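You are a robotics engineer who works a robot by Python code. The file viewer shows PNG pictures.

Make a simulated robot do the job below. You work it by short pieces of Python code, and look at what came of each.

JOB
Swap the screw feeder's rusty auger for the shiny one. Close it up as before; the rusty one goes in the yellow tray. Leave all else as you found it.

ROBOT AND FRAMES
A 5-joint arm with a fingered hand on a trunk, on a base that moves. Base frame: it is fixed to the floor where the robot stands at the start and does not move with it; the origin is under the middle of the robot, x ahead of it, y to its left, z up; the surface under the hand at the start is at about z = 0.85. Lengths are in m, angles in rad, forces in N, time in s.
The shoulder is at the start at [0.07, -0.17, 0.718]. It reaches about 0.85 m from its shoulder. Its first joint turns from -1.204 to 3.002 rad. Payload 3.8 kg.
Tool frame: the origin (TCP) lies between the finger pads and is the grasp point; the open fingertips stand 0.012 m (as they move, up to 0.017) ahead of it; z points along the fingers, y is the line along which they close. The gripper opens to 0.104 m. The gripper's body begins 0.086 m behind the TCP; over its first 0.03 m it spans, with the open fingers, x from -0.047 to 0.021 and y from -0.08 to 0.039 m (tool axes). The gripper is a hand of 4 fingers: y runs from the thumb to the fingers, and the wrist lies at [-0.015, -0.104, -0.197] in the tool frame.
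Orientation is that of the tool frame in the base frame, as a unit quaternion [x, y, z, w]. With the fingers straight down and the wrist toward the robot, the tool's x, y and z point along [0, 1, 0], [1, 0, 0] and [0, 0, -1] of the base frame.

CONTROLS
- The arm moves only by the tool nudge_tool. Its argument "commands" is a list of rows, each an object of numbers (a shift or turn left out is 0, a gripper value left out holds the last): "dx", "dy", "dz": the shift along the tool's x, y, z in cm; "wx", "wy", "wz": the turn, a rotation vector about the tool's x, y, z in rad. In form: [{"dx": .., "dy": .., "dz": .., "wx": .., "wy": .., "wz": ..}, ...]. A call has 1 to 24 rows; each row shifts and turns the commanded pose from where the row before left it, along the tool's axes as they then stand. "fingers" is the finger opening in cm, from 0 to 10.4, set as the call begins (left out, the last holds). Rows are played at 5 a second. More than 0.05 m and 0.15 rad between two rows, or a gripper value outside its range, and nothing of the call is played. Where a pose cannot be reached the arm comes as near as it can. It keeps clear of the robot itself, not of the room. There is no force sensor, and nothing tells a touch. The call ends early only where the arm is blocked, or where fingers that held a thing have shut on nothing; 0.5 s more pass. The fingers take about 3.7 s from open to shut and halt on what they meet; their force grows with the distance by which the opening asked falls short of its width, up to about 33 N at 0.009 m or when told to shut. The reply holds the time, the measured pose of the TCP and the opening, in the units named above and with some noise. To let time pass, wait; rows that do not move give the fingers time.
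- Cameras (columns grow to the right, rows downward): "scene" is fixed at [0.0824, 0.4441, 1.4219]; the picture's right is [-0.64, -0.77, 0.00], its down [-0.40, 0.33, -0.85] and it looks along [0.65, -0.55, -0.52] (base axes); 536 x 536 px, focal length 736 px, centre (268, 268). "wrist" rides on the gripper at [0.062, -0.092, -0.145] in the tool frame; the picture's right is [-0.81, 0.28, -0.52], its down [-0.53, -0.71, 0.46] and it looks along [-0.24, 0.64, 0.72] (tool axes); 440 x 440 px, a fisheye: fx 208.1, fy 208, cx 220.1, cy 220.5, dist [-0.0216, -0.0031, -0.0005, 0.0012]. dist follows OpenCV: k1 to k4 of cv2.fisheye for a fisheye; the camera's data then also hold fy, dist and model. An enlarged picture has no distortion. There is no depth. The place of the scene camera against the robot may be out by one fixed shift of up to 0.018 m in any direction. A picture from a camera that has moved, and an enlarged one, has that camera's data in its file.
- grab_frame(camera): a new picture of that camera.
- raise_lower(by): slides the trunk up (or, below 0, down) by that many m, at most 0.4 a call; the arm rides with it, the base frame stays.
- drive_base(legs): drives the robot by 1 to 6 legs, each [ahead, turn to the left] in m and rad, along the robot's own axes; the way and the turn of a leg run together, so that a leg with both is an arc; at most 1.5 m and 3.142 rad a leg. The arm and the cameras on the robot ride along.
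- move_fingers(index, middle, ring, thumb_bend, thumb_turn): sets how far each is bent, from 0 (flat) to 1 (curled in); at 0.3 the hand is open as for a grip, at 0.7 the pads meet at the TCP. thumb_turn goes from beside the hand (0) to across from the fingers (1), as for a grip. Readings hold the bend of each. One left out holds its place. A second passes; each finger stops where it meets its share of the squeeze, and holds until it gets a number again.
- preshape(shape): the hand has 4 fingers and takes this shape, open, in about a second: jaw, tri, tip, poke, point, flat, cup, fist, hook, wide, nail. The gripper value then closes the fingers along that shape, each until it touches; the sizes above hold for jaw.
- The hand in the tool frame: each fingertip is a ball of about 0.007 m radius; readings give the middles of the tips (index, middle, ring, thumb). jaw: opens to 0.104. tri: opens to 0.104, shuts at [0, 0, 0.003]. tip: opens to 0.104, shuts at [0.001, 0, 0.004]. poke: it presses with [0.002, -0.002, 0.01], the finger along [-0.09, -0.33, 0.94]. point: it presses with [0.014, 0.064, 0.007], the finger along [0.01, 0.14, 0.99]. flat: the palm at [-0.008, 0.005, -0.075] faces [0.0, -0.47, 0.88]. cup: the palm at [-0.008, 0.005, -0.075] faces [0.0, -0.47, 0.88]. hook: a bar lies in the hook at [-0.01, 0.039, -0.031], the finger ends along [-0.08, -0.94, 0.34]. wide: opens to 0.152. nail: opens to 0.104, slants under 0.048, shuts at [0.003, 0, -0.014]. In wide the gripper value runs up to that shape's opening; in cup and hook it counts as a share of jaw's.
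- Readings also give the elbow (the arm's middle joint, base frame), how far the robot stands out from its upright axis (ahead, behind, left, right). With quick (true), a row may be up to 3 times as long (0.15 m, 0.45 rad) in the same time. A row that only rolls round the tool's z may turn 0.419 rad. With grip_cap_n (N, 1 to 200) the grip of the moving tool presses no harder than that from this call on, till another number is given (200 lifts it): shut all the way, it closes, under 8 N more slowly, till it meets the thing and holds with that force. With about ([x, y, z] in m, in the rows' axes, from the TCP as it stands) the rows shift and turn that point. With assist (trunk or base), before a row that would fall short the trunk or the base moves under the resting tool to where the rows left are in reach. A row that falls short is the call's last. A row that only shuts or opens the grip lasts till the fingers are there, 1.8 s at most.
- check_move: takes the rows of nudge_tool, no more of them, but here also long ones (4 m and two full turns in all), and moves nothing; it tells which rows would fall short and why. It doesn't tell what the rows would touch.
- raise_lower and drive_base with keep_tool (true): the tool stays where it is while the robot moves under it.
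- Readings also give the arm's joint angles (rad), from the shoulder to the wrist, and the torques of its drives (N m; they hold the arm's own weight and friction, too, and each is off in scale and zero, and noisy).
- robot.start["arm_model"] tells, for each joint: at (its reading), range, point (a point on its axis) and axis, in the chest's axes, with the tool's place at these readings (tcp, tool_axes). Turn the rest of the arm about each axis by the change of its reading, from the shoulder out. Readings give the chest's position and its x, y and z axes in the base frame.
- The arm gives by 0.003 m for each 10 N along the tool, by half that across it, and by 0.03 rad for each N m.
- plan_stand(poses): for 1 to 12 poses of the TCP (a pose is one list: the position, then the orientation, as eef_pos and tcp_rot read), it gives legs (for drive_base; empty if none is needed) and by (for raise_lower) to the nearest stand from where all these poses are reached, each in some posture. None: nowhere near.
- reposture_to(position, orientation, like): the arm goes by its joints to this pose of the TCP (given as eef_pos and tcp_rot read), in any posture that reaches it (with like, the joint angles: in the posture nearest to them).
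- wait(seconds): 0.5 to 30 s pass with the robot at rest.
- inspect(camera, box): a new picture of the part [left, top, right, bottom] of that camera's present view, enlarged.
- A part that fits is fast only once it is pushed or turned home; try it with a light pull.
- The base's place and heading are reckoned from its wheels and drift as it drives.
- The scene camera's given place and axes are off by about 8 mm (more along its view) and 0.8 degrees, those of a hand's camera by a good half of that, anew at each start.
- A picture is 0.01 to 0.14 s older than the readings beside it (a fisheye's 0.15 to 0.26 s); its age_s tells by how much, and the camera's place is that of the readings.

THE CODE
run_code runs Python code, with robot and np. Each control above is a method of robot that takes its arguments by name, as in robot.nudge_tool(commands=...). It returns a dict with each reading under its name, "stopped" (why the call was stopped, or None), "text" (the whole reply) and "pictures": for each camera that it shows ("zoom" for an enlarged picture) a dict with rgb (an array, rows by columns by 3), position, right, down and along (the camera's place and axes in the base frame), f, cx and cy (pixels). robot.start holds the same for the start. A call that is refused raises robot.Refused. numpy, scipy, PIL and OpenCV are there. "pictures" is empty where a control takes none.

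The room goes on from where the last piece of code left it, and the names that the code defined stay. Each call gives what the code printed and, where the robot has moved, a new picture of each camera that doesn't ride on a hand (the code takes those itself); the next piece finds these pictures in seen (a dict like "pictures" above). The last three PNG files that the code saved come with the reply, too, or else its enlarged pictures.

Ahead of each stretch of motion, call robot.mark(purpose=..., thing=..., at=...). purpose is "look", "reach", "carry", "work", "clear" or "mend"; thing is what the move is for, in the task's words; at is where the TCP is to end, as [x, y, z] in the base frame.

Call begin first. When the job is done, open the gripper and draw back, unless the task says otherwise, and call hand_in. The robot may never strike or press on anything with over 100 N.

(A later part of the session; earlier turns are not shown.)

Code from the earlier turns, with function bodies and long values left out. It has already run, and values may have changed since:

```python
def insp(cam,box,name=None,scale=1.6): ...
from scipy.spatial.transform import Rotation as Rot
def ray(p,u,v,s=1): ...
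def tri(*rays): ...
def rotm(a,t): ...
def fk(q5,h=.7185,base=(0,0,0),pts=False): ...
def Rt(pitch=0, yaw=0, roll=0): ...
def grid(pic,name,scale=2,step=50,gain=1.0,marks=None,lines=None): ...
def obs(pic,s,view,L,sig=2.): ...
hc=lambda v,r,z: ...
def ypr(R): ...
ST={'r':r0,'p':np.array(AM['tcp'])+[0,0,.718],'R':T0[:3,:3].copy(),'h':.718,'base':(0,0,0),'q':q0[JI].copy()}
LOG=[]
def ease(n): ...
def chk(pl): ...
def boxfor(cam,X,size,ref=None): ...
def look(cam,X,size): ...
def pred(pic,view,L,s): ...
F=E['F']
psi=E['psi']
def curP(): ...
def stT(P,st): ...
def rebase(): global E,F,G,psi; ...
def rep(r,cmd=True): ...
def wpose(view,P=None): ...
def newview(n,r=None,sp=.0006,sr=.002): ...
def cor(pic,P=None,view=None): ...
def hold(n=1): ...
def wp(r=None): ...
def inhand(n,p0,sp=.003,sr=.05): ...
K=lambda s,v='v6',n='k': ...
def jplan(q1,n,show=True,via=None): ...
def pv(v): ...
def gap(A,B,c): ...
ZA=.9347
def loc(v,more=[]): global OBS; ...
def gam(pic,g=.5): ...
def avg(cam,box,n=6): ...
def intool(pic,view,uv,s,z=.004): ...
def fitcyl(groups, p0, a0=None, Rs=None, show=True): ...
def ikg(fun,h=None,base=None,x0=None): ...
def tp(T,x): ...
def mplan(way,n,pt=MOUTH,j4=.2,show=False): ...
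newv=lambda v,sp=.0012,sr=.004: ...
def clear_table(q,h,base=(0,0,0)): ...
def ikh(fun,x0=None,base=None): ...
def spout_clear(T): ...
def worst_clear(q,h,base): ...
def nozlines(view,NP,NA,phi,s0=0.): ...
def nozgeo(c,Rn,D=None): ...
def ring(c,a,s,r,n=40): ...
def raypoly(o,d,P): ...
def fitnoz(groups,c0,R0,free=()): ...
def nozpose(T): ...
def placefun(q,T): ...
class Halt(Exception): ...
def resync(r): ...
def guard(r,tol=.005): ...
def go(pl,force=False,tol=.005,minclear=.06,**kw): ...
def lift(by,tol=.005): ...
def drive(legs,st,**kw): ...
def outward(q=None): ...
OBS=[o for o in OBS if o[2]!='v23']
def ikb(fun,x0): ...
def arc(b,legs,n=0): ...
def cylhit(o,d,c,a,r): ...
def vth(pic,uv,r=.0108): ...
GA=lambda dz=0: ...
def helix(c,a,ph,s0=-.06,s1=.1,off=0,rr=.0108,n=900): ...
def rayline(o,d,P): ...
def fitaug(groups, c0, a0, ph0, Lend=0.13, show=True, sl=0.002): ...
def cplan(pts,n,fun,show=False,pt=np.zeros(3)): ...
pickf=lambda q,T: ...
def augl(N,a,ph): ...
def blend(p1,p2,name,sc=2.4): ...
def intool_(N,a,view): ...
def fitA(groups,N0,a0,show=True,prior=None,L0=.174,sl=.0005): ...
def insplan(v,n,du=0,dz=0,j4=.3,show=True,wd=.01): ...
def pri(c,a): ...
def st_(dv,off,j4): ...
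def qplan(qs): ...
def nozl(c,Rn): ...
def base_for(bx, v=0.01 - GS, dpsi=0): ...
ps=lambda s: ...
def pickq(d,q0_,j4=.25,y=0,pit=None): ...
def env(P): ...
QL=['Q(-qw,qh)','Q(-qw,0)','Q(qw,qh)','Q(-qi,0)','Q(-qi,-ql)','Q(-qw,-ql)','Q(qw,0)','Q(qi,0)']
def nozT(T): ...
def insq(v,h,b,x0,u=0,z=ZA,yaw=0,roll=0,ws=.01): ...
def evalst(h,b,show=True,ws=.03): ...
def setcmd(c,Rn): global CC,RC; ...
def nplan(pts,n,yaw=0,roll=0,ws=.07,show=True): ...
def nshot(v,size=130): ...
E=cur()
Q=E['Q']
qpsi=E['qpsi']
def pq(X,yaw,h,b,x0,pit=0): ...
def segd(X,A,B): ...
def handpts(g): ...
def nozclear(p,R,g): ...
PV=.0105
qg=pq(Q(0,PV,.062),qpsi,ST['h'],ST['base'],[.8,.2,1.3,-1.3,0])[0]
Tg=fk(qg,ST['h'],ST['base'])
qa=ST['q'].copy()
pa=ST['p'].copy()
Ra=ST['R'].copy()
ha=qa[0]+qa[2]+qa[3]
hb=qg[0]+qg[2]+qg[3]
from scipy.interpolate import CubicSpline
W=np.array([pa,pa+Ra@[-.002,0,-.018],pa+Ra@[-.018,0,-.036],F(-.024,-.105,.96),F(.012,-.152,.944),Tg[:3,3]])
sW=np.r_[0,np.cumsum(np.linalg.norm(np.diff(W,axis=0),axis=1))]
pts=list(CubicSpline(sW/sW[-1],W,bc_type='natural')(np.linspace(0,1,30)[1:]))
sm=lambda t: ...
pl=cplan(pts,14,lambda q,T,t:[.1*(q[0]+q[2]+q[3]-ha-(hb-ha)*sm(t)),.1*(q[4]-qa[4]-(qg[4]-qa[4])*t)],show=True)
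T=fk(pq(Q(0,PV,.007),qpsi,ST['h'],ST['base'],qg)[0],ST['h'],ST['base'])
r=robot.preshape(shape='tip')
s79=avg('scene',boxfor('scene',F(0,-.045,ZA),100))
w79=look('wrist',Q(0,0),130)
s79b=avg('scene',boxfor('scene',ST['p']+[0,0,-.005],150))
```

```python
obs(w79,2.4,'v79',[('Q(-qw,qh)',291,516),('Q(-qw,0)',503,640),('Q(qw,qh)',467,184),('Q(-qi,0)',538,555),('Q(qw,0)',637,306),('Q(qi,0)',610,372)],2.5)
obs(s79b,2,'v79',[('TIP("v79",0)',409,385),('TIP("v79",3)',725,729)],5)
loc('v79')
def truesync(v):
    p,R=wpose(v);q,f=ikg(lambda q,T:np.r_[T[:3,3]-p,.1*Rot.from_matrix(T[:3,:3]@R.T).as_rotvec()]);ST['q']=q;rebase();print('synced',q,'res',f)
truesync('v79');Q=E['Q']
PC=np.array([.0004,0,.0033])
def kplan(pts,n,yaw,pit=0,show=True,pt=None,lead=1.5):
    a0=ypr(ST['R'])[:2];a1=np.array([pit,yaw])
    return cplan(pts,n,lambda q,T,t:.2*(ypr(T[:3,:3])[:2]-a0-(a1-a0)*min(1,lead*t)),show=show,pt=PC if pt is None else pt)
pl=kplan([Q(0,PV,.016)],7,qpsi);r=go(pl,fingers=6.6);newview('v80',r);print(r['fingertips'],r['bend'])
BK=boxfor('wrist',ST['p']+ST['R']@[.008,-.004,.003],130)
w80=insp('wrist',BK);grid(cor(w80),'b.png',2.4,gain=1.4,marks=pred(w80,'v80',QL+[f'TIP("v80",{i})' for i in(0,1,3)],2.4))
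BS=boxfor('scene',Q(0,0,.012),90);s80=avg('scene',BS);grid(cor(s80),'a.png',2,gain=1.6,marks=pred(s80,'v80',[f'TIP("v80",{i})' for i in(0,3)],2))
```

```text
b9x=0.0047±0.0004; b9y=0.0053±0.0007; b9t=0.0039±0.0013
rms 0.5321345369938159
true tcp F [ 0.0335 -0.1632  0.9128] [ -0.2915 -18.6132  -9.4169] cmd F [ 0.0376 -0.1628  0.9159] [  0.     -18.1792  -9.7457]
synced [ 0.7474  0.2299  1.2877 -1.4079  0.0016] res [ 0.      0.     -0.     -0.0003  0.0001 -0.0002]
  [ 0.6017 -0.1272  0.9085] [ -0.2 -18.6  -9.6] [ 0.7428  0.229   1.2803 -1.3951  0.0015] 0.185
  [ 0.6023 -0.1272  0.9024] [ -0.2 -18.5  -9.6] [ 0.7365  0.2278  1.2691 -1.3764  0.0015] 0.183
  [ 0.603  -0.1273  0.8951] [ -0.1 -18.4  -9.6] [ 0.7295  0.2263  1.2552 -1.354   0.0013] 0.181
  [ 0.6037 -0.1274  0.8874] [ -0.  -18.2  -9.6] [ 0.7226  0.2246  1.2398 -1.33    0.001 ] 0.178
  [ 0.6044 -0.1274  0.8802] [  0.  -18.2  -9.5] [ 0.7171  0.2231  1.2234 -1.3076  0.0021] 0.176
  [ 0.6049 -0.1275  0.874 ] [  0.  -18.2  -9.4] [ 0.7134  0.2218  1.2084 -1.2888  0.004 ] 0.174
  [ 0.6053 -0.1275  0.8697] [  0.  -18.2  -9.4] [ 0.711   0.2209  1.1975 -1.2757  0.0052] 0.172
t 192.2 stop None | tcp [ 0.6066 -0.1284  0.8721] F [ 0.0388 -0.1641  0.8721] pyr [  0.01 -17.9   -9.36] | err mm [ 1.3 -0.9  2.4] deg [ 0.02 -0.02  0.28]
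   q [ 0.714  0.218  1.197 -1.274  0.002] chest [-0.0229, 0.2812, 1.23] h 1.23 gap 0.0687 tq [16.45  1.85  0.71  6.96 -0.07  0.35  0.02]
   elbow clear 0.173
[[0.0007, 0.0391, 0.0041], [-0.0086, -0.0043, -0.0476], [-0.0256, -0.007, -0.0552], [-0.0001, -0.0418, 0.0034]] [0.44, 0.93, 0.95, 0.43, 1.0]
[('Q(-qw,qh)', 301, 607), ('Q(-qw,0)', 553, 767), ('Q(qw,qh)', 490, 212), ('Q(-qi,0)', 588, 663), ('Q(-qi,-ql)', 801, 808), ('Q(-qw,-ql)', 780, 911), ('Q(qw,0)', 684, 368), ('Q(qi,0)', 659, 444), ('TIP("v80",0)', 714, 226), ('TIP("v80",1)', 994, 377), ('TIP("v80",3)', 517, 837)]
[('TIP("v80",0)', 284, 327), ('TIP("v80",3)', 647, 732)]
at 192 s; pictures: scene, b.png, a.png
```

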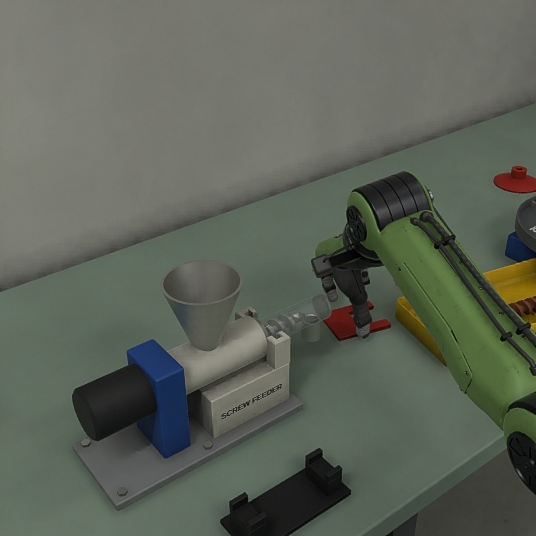

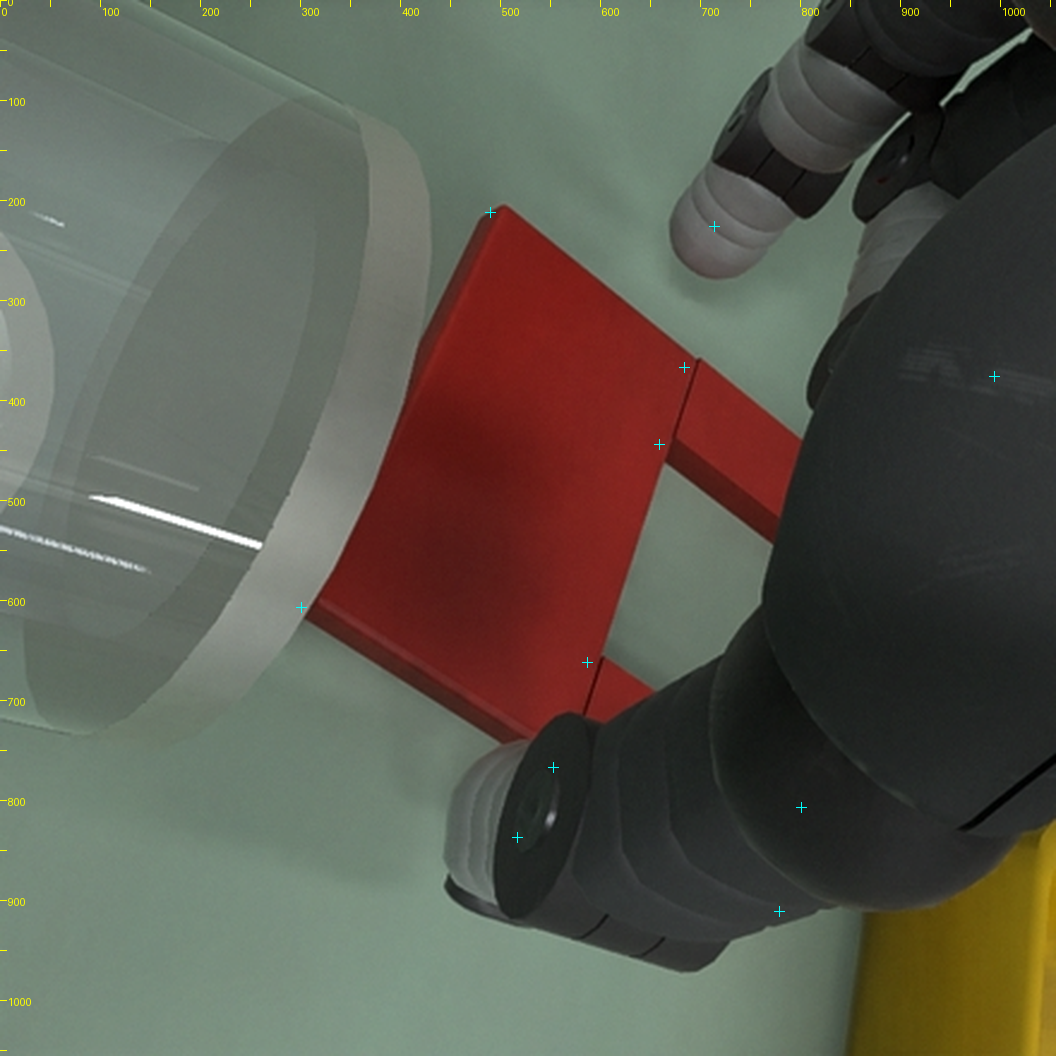

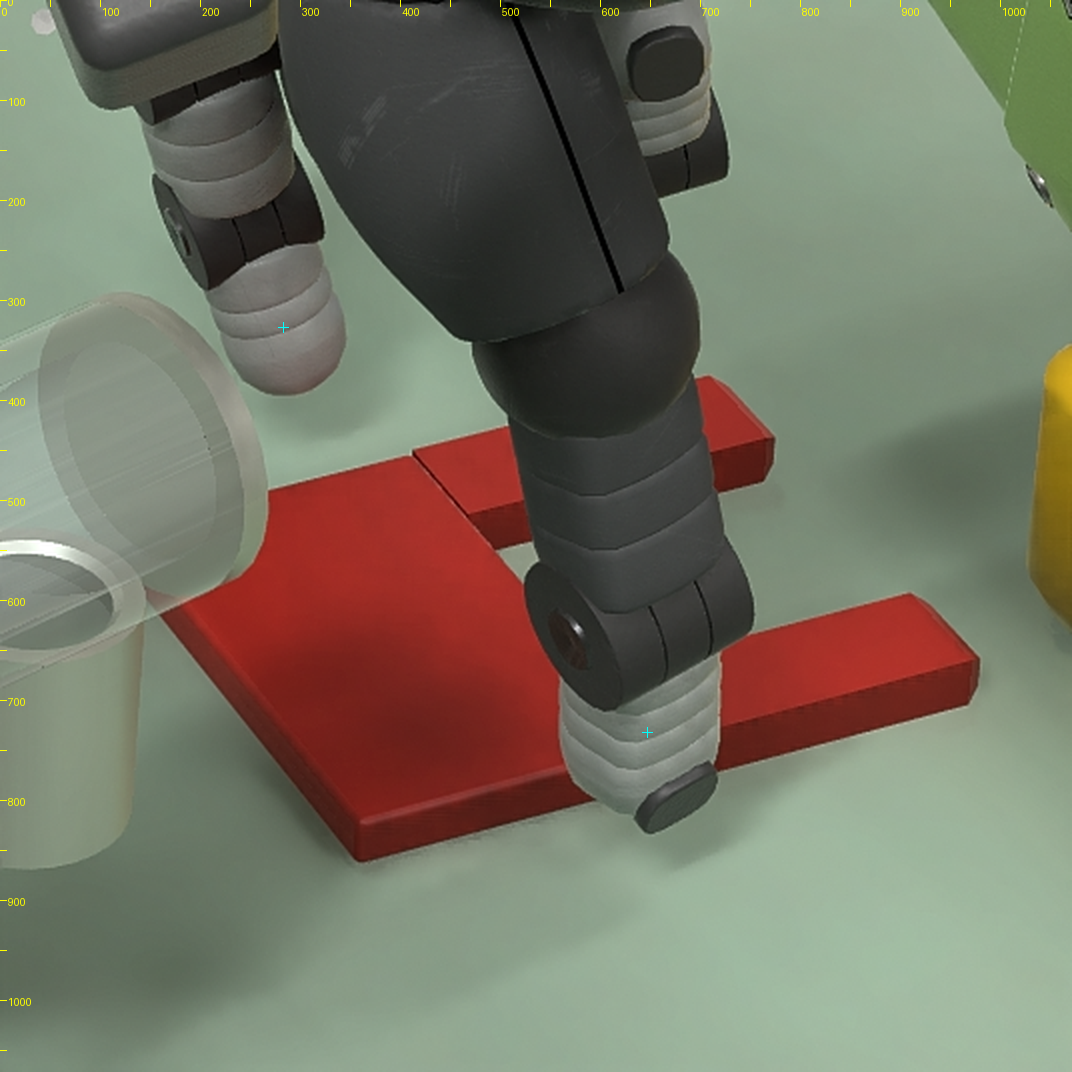

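```python
obs(w80,2.4,'v80',[('Q(qw,qh)',504,205),('Q(-qi,0)',603,656),('Q(qw,0)',698,359),('Q(qi,0)',674,436),('Q(qi,0,0)',664,460)],2.5)
obs(s80,2,'v80',[('TIP("v80",0)',283,332)],4);obs(s80,2,'v80',[('TIP("v80",3)',640,735)],7)
newv('v80',.0012,.002);loc('v80');truesync('v80');Q=E['Q']
toQ=lambda X:rotm([0,0,1],qpsi).T@(X-Q(0,0,0))
print('index',toQ(E['TIP']('v80',0)),'thumb',toQ(E['TIP']('v80',3)))
X,e=tri(ray(cor(s80),283,332,2),ray(cor(w80),719,229,2.4));print(toQ(X),e)
X,e=tri(ray(cor(s80),640,735,2),ray(cor(w80),517,835,2.4));print(toQ(X),e)
pl=kplan([Q(0.0005,PV,.0065)],3,qpsi);r=go(pl);newview('v81',r);print(r['fingertips'],r['bend'])
w81=insp('wrist',BK);grid(cor(w81),'b.png',2.4,gain=1.4,marks=pred(w81,'v81',QL+[f'TIP("v81",{i})' for i in(0,1,3)],2.4))
s81=avg('scene',BS);grid(cor(s81),'a.png',2,gain=1.6,marks=pred(s81,'v81',[f'TIP("v81",{i})' for i in(0,3)],2))
```

```text
b9x=0.0047±0.0003; b9y=0.0053±0.0006; b9t=0.0038±0.0009
  res v80 Q(qi,0,0) [-19.37   -10.9137]
  res v80 TIP("v80",0) [-2.9625 11.4356]
  res v80 TIP("v80",3) [ 3.1823 14.5716]
rms 1.0203731047806333
true tcp F [ 0.0378 -0.1627  0.8711] [ -0.0033 -17.9242  -9.3331] cmd F [ 0.0375 -0.1633  0.8697] [  0.     -18.1902  -9.3823]
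synced [ 0.7126  0.2199  1.1996 -1.2788  0.0017] res [ 0.      0.     -0.     -0.0002  0.0001 -0.0001]
index [0.0399 0.0113 0.0166] thumb [-0.043   0.011   0.0178]
[0.0344 0.014  0.0224] [0.0, 0.0]
[-0.0437  0.0122  0.0203] [0.0003, 0.0003]
  [ 0.6057 -0.1271  0.8679] [ -0.  -18.1  -9.4] [ 0.7103  0.2197  1.1924 -1.2695  0.004 ] 0.171
  [ 0.6058 -0.1275  0.8635] [  0.  -18.2  -9.3] [ 0.7072  0.2195  1.1821 -1.2566  0.007 ] 0.170
  [ 0.6058 -0.1277  0.8602] [  0.  -18.2  -9.3] [ 0.7051  0.2192  1.1746 -1.2469  0.0077] 0.168
t 193.3 stop None | tcp [ 0.6068 -0.1284  0.8615] F [ 0.039  -0.1641  0.8615] pyr [  0.15 -18.24  -9.01] | err mm [ 1.  -0.7  1.3] deg [ 0.2  -0.22 -0.03]
   q [ 0.707  0.218  1.171 -1.244  0.01 ] chest [-0.0232, 0.2815, 1.23] h 1.23 gap 0.0686 tq [13.72  2.15  1.05  6.33 -0.14  0.3  -0.09]
   elbow clear 0.169
[[0.0007, 0.0391, 0.0041], [-0.0086, -0.0043, -0.0476], [-0.0256, -0.007, -0.0552], [-0.0001, -0.0418, 0.0034]] [0.44, 0.93, 0.95, 0.43, 1.0]
[('Q(-qw,qh)', 354, 594), ('Q(-qw,0)', 615, 760), ('Q(qw,qh)', 537, 184), ('Q(-qi,0)', 647, 651), ('Q(-qi,-ql)', 867, 801), ('Q(-qw,-ql)', 848, 908), ('Q(qw,0)', 737, 346), ('Q(qi,0)', 714, 424), ('TIP("v81",0)', 714, 226), ('TIP("v81",1)', 994, 377), ('TIP("v81",3)', 517, 837)]
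[('TIP("v81",0)', 281, 404), ('TIP("v81",3)', 638, 814)]
at 193 s; pictures: scene, b.png, a.png
```

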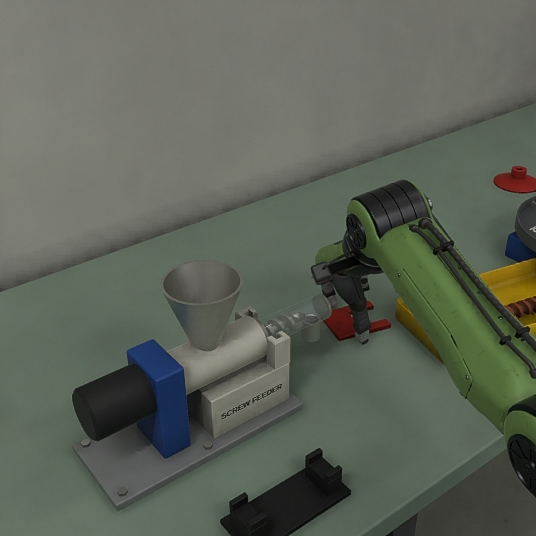

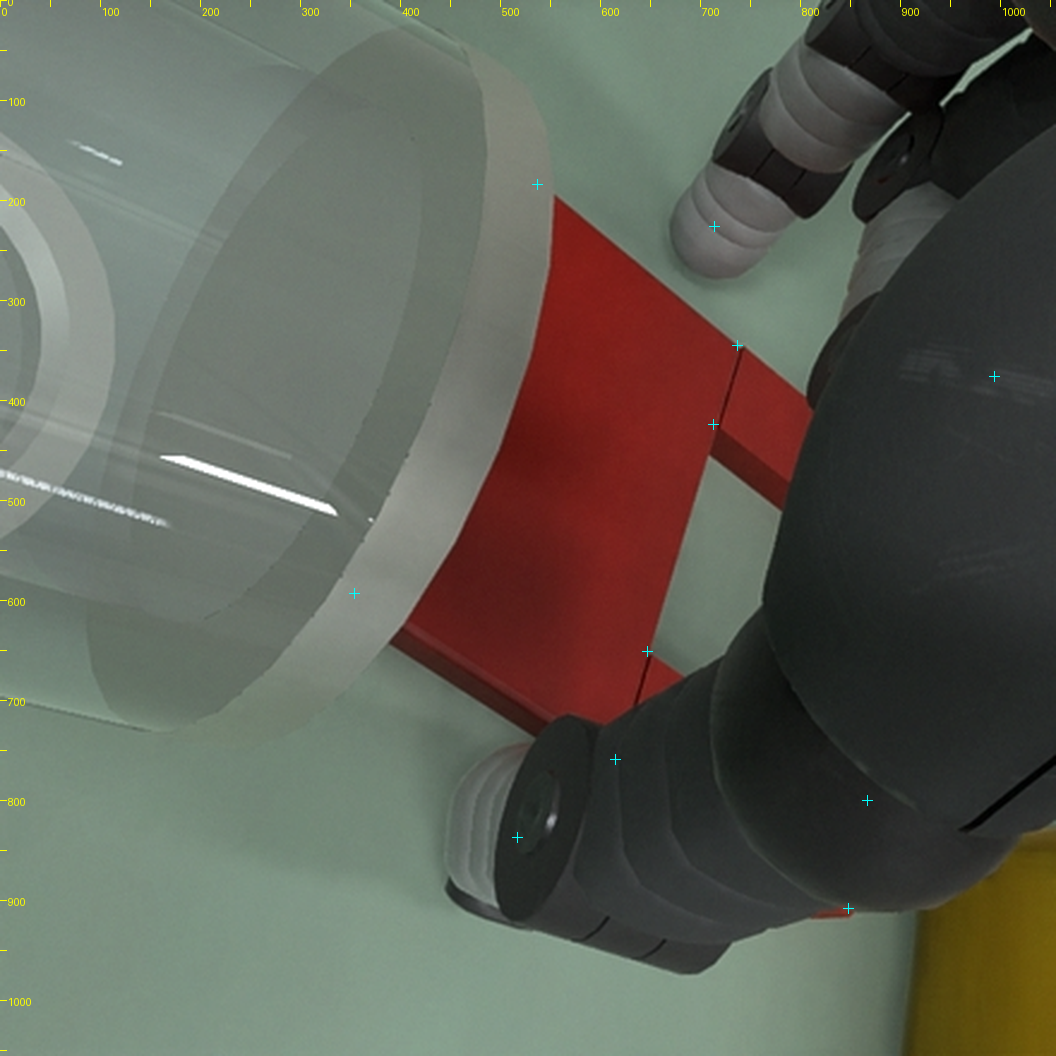

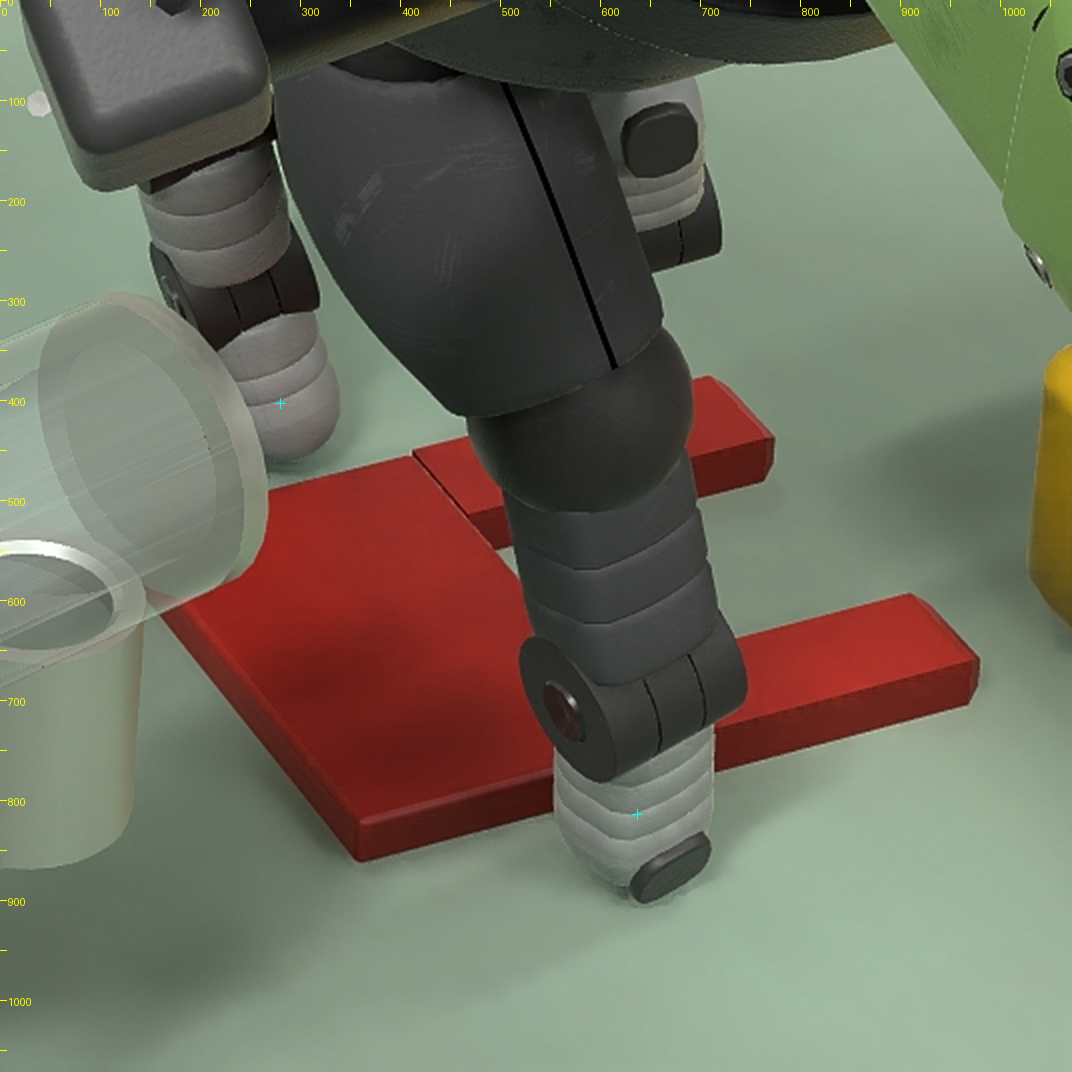

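```python
OBS=[o for o in OBS if o[3]!='Q(qi,0,0)']
r=go(hold(1),fingers=0,grip_cap_n=8);newview('v82',r);print(r['fingertips'],r['bend'])
w82=insp('wrist',BK);grid(cor(w82),'b.png',2.4,gain=1.4,marks=pred(w82,'v82',QL+[f'TIP("v82",{i})' for i in(0,1,3)],2.4))
s82=avg('scene',BS);grid(cor(s82),'a.png',2,gain=1.6,marks=pred(s82,'v82',[f'TIP("v82",{i})' for i in(0,3)],2));blend(s81,s82,'c.png',2)
```

```text
t 194.0 stop None | tcp [ 0.6069 -0.1281  0.8616] F [ 0.0391 -0.1638  0.8616] pyr [  0.18 -18.24  -9.17] | err mm [ 1.1 -0.4  1.4] deg [ 0.04 -0.2  -0.03]
   q [ 0.707  0.216  1.173 -1.243  0.009] chest [-0.0233, 0.2816, 1.2299] h 1.23 gap 0.0515 tq [14.14  2.31  1.09  6.19 -0.1   0.24 -0.03]
   elbow clear 0.169
[[0.0003, 0.0316, 0.0039], [-0.009, -0.0029, -0.054], [-0.0251, -0.006, -0.0614], [-0.0008, -0.0345, 0.0022]] [0.51, 0.97, 0.99, 0.5, 1.0]
[('Q(-qw,qh)', 356, 595), ('Q(-qw,0)', 616, 761), ('Q(qw,qh)', 539, 186), ('Q(-qi,0)', 648, 652), ('Q(-qi,-ql)', 867, 802), ('Q(-qw,-ql)', 848, 910), ('Q(qw,0)', 738, 347), ('Q(qi,0)', 715, 426), ('TIP("v82",0)', 704, 269), ('TIP("v82",1)', 1049, 341), ('TIP("v82",3)', 552, 766)]
[('TIP("v82",0)', 312, 437), ('TIP("v82",3)', 606, 764)]
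at 194 s; pictures: scene, b.png, a.png, c.png
```

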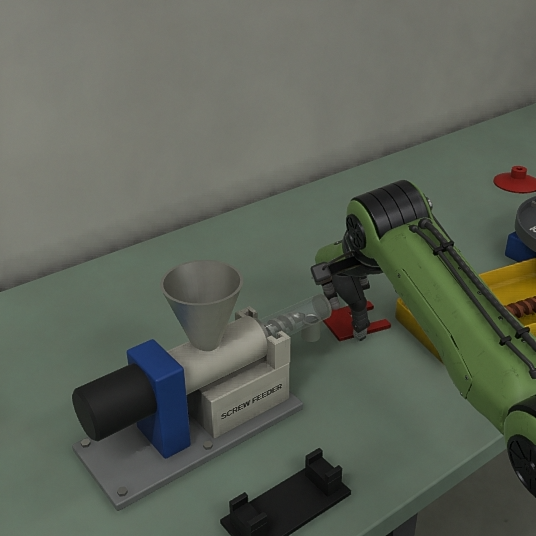

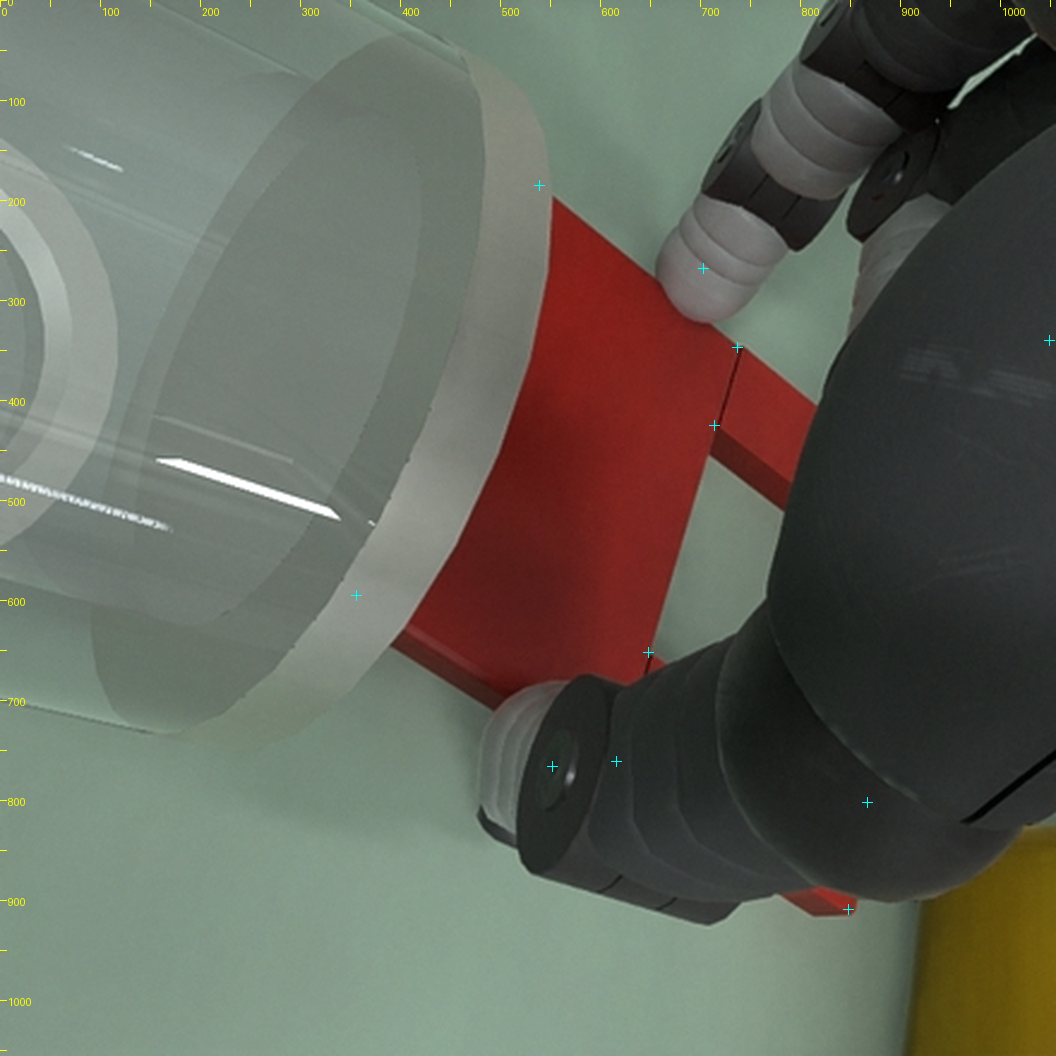

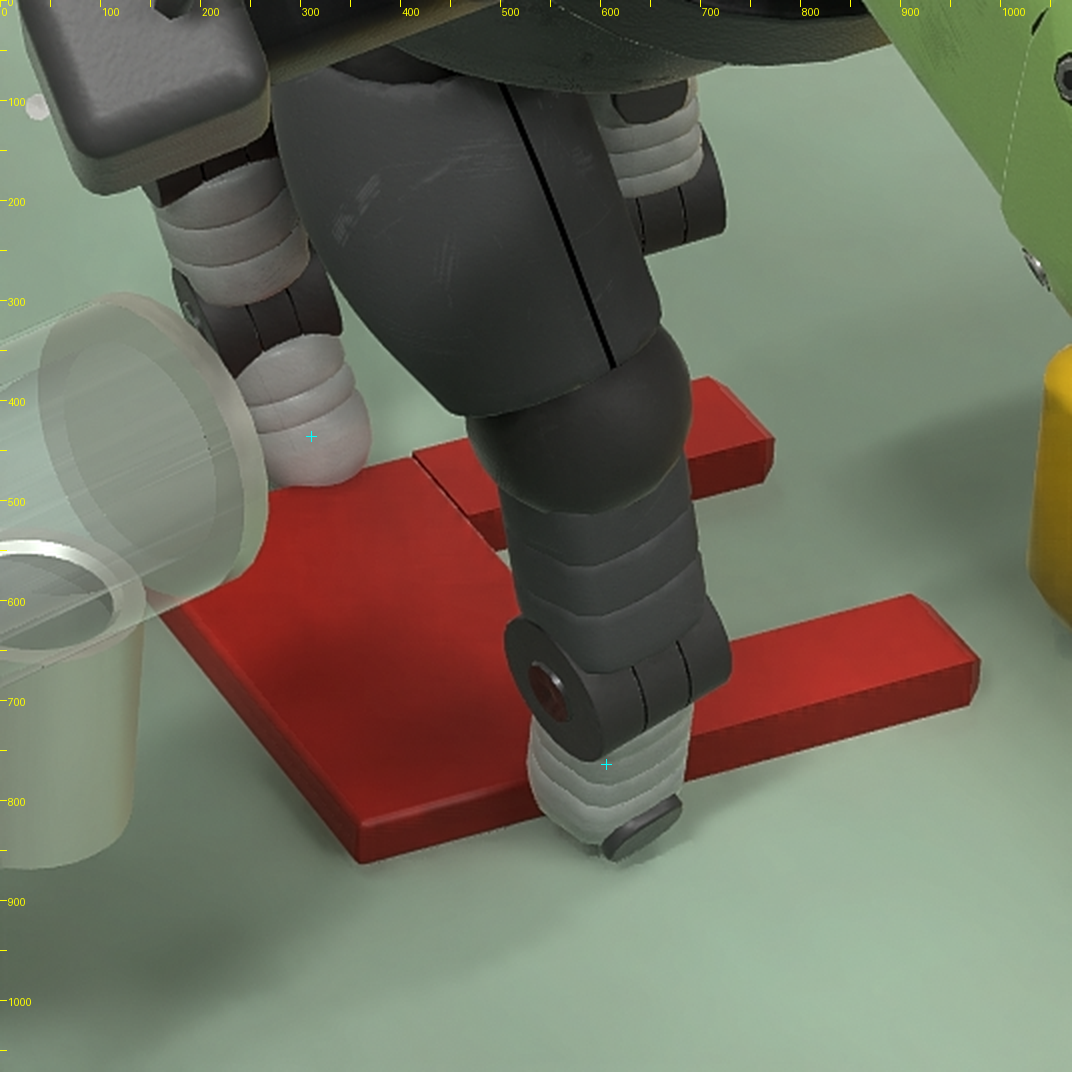

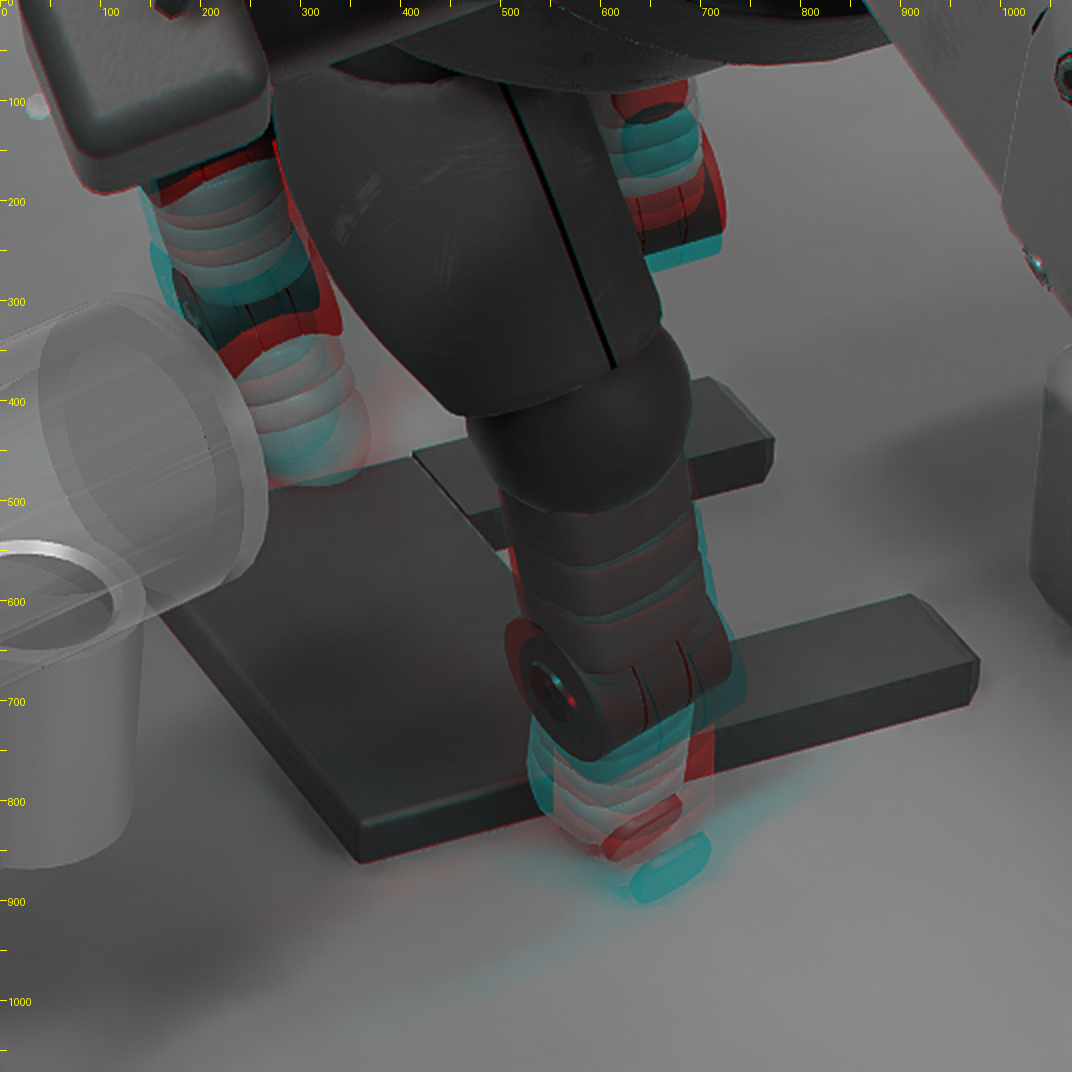

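```python
print([ (round(x['finger_gap'],4),x['fingertips'][0],x['fingertips'][3]) for x in LOG if x.get('shape')=='tip' and x['finger_gap']<.06][:4])
robot.mark(purpose='carry',thing='red clip',at=[0.571,-0.072,0.958])
pl=kplan([Q(0.0005,PV,.023)],3,qpsi);r=go(pl);newview('v83',r);print(r['fingertips'],r['bend'])
w83=insp('wrist',BK);grid(cor(w83),'b.png',2.4,gain=1.4)
s83=avg('scene',BS);grid(cor(s83),'a.png',2,gain=1.6,marks=pred(s83,'v83',[f'TIP("v83",{i})' for i in(0,3)],2));blend(w82,w83,'c.png')
```

```text
[(0.0514, [-0.0005, 0.0306, 0.0045], [-0.0005, -0.0359, 0.0034]), (0.0514, [-0.0005, 0.0306, 0.0045], [-0.0005, -0.0359, 0.0034]), (0.0514, [-0.0005, 0.0306, 0.0045], [-0.0005, -0.0359, 0.0034]), (0.0514, [-0.0005, 0.0306, 0.0045], [-0.0005, -0.0359, 0.0034])]
  [ 0.6058 -0.1277  0.8651] [ -0.  -18.2  -9.3] [ 0.7089  0.22    1.1849 -1.261   0.0063] 0.171
  [ 0.6058 -0.1277  0.8719] [ -0.  -18.2  -9.4] [ 0.7146  0.2211  1.1985 -1.2801  0.0042] 0.173
  [ 0.6058 -0.1277  0.8767] [ -0.  -18.2  -9.4] [ 0.7189  0.2219  1.2079 -1.2938  0.0026] 0.175
t 195.0 stop stopped in row 3: the held thing left the tool; the commanded pose is now the measured one | tcp [ 0.6063 -0.1263  0.8773] F [ 0.0384 -0.162   0.8773] pyr [  0.1  -18.17  -9.27] | err mm [0.5 1.4 0.6] deg [ 0.13 -0.15  0.03]
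   q [ 0.717  0.22   1.208 -1.29   0.005] chest [-0.023, 0.2813, 1.2299] h 1.23 gap 0.0299 tq [16.43  2.87  0.96  6.62 -0.06  0.51 -0.02]
   !! stopped in row 3: the held thing left the tool; the commanded pose is now the measured one
   elbow clear 0.174
Traceback (most recent call last):
  File "code192", line 3, in <module>
    pl=kplan([Q(0.0005,PV,.023)],3,qpsi);r=go(pl);newview('v83',r);print(r['fingertips'],r['bend'])
                                           ~~^^^^
  File "code61", line 14, in go
    r=robot.nudge_tool(commands=rows,**kw);ST['p'],ST['R']=pl['poses'][-1];ST['q']=pl['q'];rep(r);print('   elbow clear %.3f'%clear_table(np.array(r['joint angles'])[JI],ST['h'],ST['base']));return guard(r,tol)
                                                                                                                                                                                                      ~~~~~^^^^^^^
  File "code61", line 6, in guard
    if r['stopped'] or 'out of reach' in r['text']: resync(r);raise Halt(str(r['stopped'])+' (state resynced)')
                                                              ^^^^^^^^^^^^^^^^^^^^^^^^^^^^^^^^^^^^^^^^^^^^^^^^^
Halt: stopped in row 3: the held thing left the tool; the commanded pose is now the measured one (state resynced)
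at 195 s; pictures: scene
```

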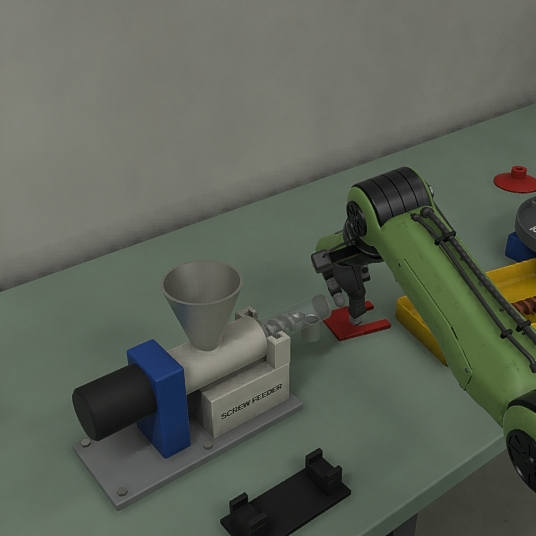

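```python
r=ST['r'];newview('v83',r);print(r['text'])
w83=insp('wrist',BK);grid(cor(w83),'b.png',2.4,gain=1.4,marks=pred(w83,'v83',QL,2.4))
s83=avg('scene',BS);grid(cor(s83),'a.png',2,gain=1.6,marks=pred(s83,'v83',QL,2))
```

```text
time_s: 195.0
eef_pos: [0.6, -0.134, 0.8773]
tcp_rot: [0.808, 0.583, -0.065, 0.048]
finger_gap: 0.0299
shape: tip
bend: [0.58, 0.94, 0.96, 0.58, 1.0]
fingertips: [[0.0004, 0.0205, 0.0037], [-0.0091, -0.0033, -0.0485], [-0.025, -0.0068, -0.0574], [-0.0002, -0.0233, 0.0027]]
joint angles: [0.717, 0.22, 0.0, 1.208, 0.0, -1.29, 0.005]
joint torques: [16.43, 2.87, 0.96, 6.62, -0.06, 0.51, -0.02]
elbow: [0.2403, -0.0117, 1.0003]
joints allow a turn about the tool's z of: [0.0, 0.0]
trunk travel left (down, up): [-0.684, 0.256]
robot x, y, heading: [-0.0249, 0.2826, -0.172]
stands out: [0.734, 0.272, 0.309, 0.343]
chest position: [-0.023, 0.2813, 1.2299]
chest axes: [[0.9852, -0.1715, 0.0], [0.1715, 0.9852, 0.0002], [0.0, -0.0002, 1.0]]
stopped in row 3: the held thing left the tool; the commanded pose is now the measured one
[('Q(-qw,qh)', 296, 619), ('Q(-qw,0)', 542, 772), ('Q(qw,qh)', 480, 230), ('Q(-qi,0)', 576, 670), ('Q(-qi,-ql)', 785, 809), ('Q(-qw,-ql)', 764, 910), ('Q(qw,0)', 670, 380), ('Q(qi,0)', 646, 455)]
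[('Q(-qw,qh)', 362, 820), ('Q(-qw,0)', 662, 739), ('Q(qw,qh)', 125, 528), ('Q(-qi,0)', 604, 673), ('Q(-qi,-ql)', 909, 592), ('Q(-qw,-ql)', 970, 657), ('Q(qw,0)', 414, 455), ('Q(qi,0)', 467, 516)]
at 196 s; pictures: b.png, a.png
```

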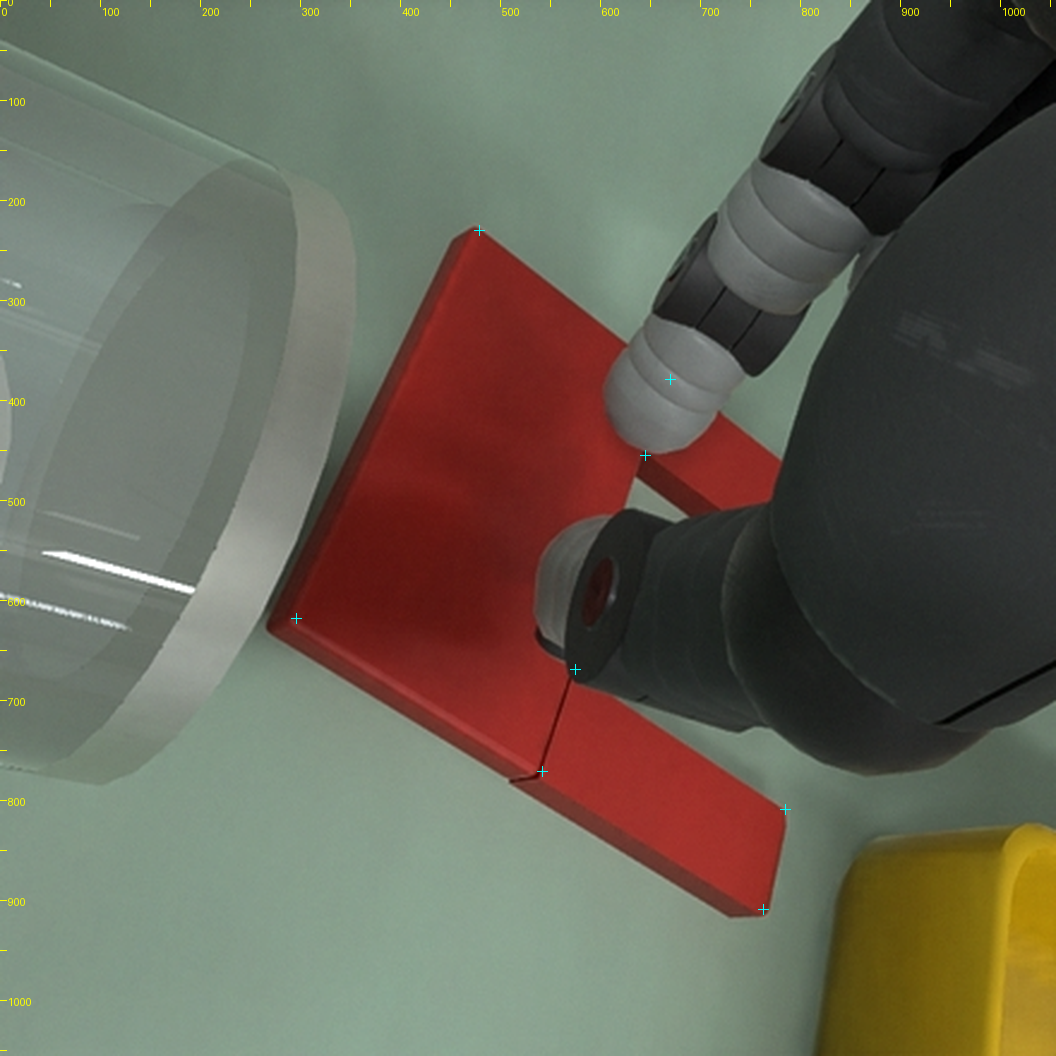

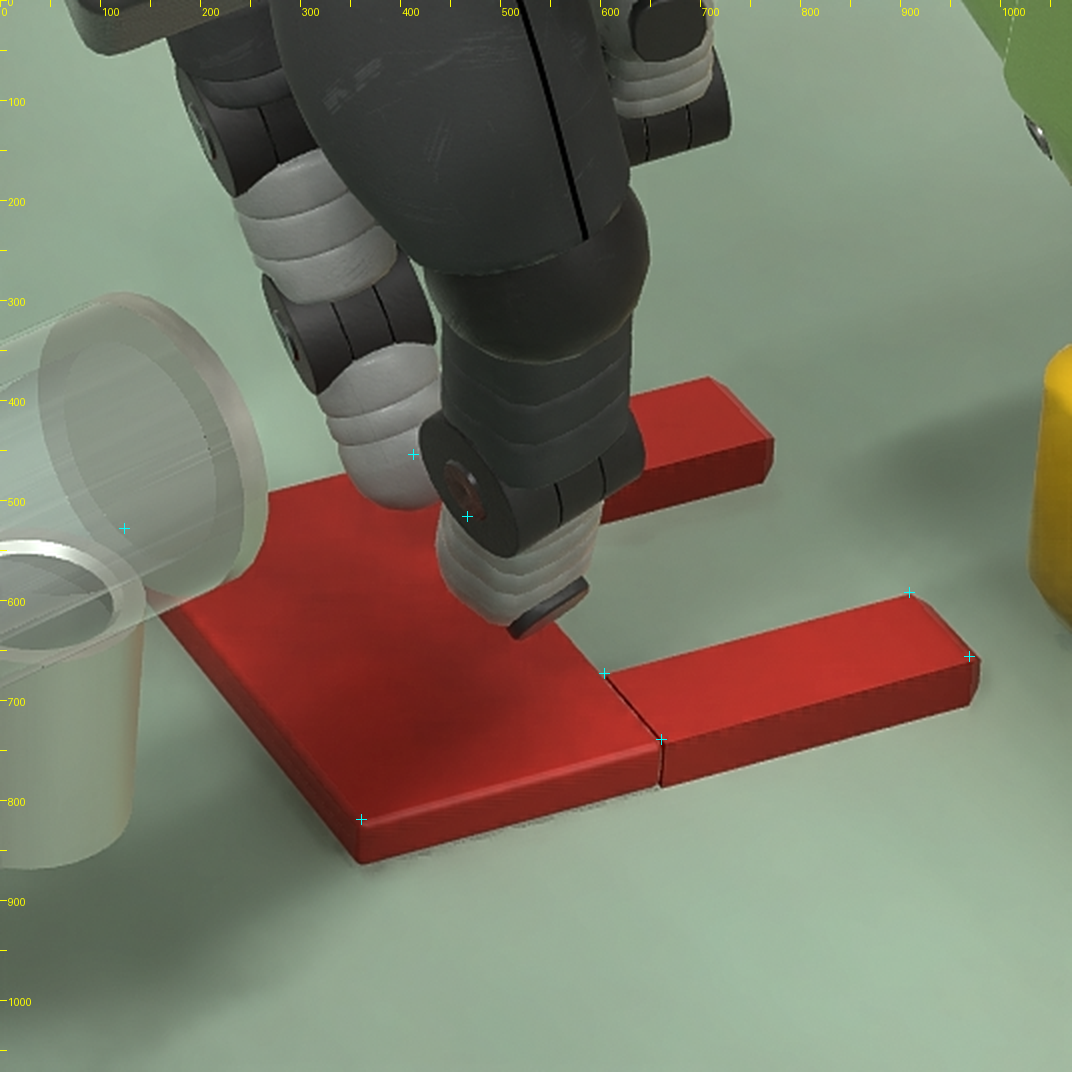

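```python
obs(w83,2.4,'v83',[('Q(qw,qh)',475,226),('Q(-qw,qh)',291,619),('Q(-qw,0)',538,774),('Q(-qi,-ql)',783,810),('Q(-qw,-ql)',761,912)],2.5)
obs(s83,2,'v83',[('Q(-qw,qh)',361,822),('Q(-qw,0)',662,741),('Q(-qi,0)',605,674),('Q(-qi,-ql)',909,594),('Q(-qw,-ql)',971,659),('Q(qw,-ql)',709,377),('Q(qi,-ql)',764,438)],2)
newv('v83',.001,.002);loc('v83',['qx','qy','qpsi']);truesync('v83');Q=E['Q'];qpsi=E['qpsi']
robot.mark(purpose='mend',thing='red clip',at=[0.606,-0.128,0.852])
r=robot.preshape(shape='nail');rep(r);print(r['fingertips'],r['bend'])
r=go(hold(1),fingers=6.0,grip_cap_n=5);newview('v84',r);print(r['fingertips'],r['bend'])
def kshot(v,bs=None,L=None):
    w=insp('wrist',BK);grid(cor(w),'b.png',2.4,gain=1.5,marks=pred(w,v,(QL if L is None else L)+[f'TIP("{v}",{i})' for i in(0,3)],2.4))
    s=avg('scene',bs or BS);grid(cor(s),'a.png',2,gain=1.7,marks=pred(s,v,[f'TIP("{v}",{i})' for i in(0,3)],2));return s,w
s84,w84=kshot('v84')
```

```text
b9x=0.0048±0.0003; b9y=0.0055±0.0005; b9t=0.0035±0.0009; qx=0.6020±0.0001; qy=-0.1376±0.0001; qpsi=-0.3165±0.0018
  res v80 TIP("v80",0) [-2.4243 11.5664]
  res v80 TIP("v80",3) [ 3.551  14.7811]
rms 0.6213034150653323
true tcp F [ 0.0387 -0.1628  0.8769] [  0.1019 -18.1786  -9.2855] cmd F [ 0.0384 -0.1622  0.8754] [  0.1159 -18.2205  -9.3012]
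synced [ 0.7201  0.2208  1.2074 -1.2926  0.0038] res [ 0.      0.     -0.     -0.0001  0.     -0.0001]
t 196.7 stop None | tcp [ 0.6063 -0.1263  0.8771] F [ 0.0384 -0.162   0.8771] pyr [  0.1  -18.19  -9.27] | err mm [-0.2  0.8  0.2] deg [ 0.08 -0.03  0.04]
   q [ 0.717  0.22   1.206 -1.288  0.005] chest [-0.0229, 0.2812, 1.23] h 1.2296 gap 0.0934 tq [16.11  2.65  1.3   6.89 -0.04  0.49 -0.03]
[[-0.0004, 0.055, 0.0029], [-0.0083, -0.0032, -0.0461], [-0.0247, -0.0068, -0.0553], [0.0, -0.0565, 0.0019]] [0.33, 0.93, 0.95, 0.34, 0.98]
t 199.1 stop None | tcp [ 0.6052 -0.1277  0.8772] F [ 0.0374 -0.1635  0.8772] pyr [ -0.05 -18.24  -9.29] | err mm [-1.3 -0.6  0.3] deg [ 0.11  0.13 -0.04]
   q [ 0.717  0.222  1.208 -1.288  0.005] chest [-0.023, 0.2812, 1.23] h 1.2296 gap 0.0599 tq [16.76  2.08  1.    6.81 -0.04  0.53 -0.04]
   elbow clear 0.174
[[0.0006, 0.0372, -0.0056], [-0.0083, -0.0032, -0.0461], [-0.0247, -0.0068, -0.0553], [-0.0001, -0.0377, -0.0056]] [0.51, 0.93, 0.95, 0.38, 1.0]
[('Q(-qw,qh)', 286, 607), ('Q(-qw,0)', 533, 760), ('Q(qw,qh)', 472, 219), ('Q(-qi,0)', 567, 658), ('Q(-qi,-ql)', 778, 798), ('Q(-qw,-ql)', 756, 899), ('Q(qw,0)', 663, 369), ('Q(qi,0)', 638, 444), ('TIP("v84",0)', 753, 205), ('TIP("v84",3)', 575, 782)]
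[('TIP("v84",0)', 291, 236), ('TIP("v84",3)', 626, 613)]
at 199 s; pictures: scene, b.png, a.png
```

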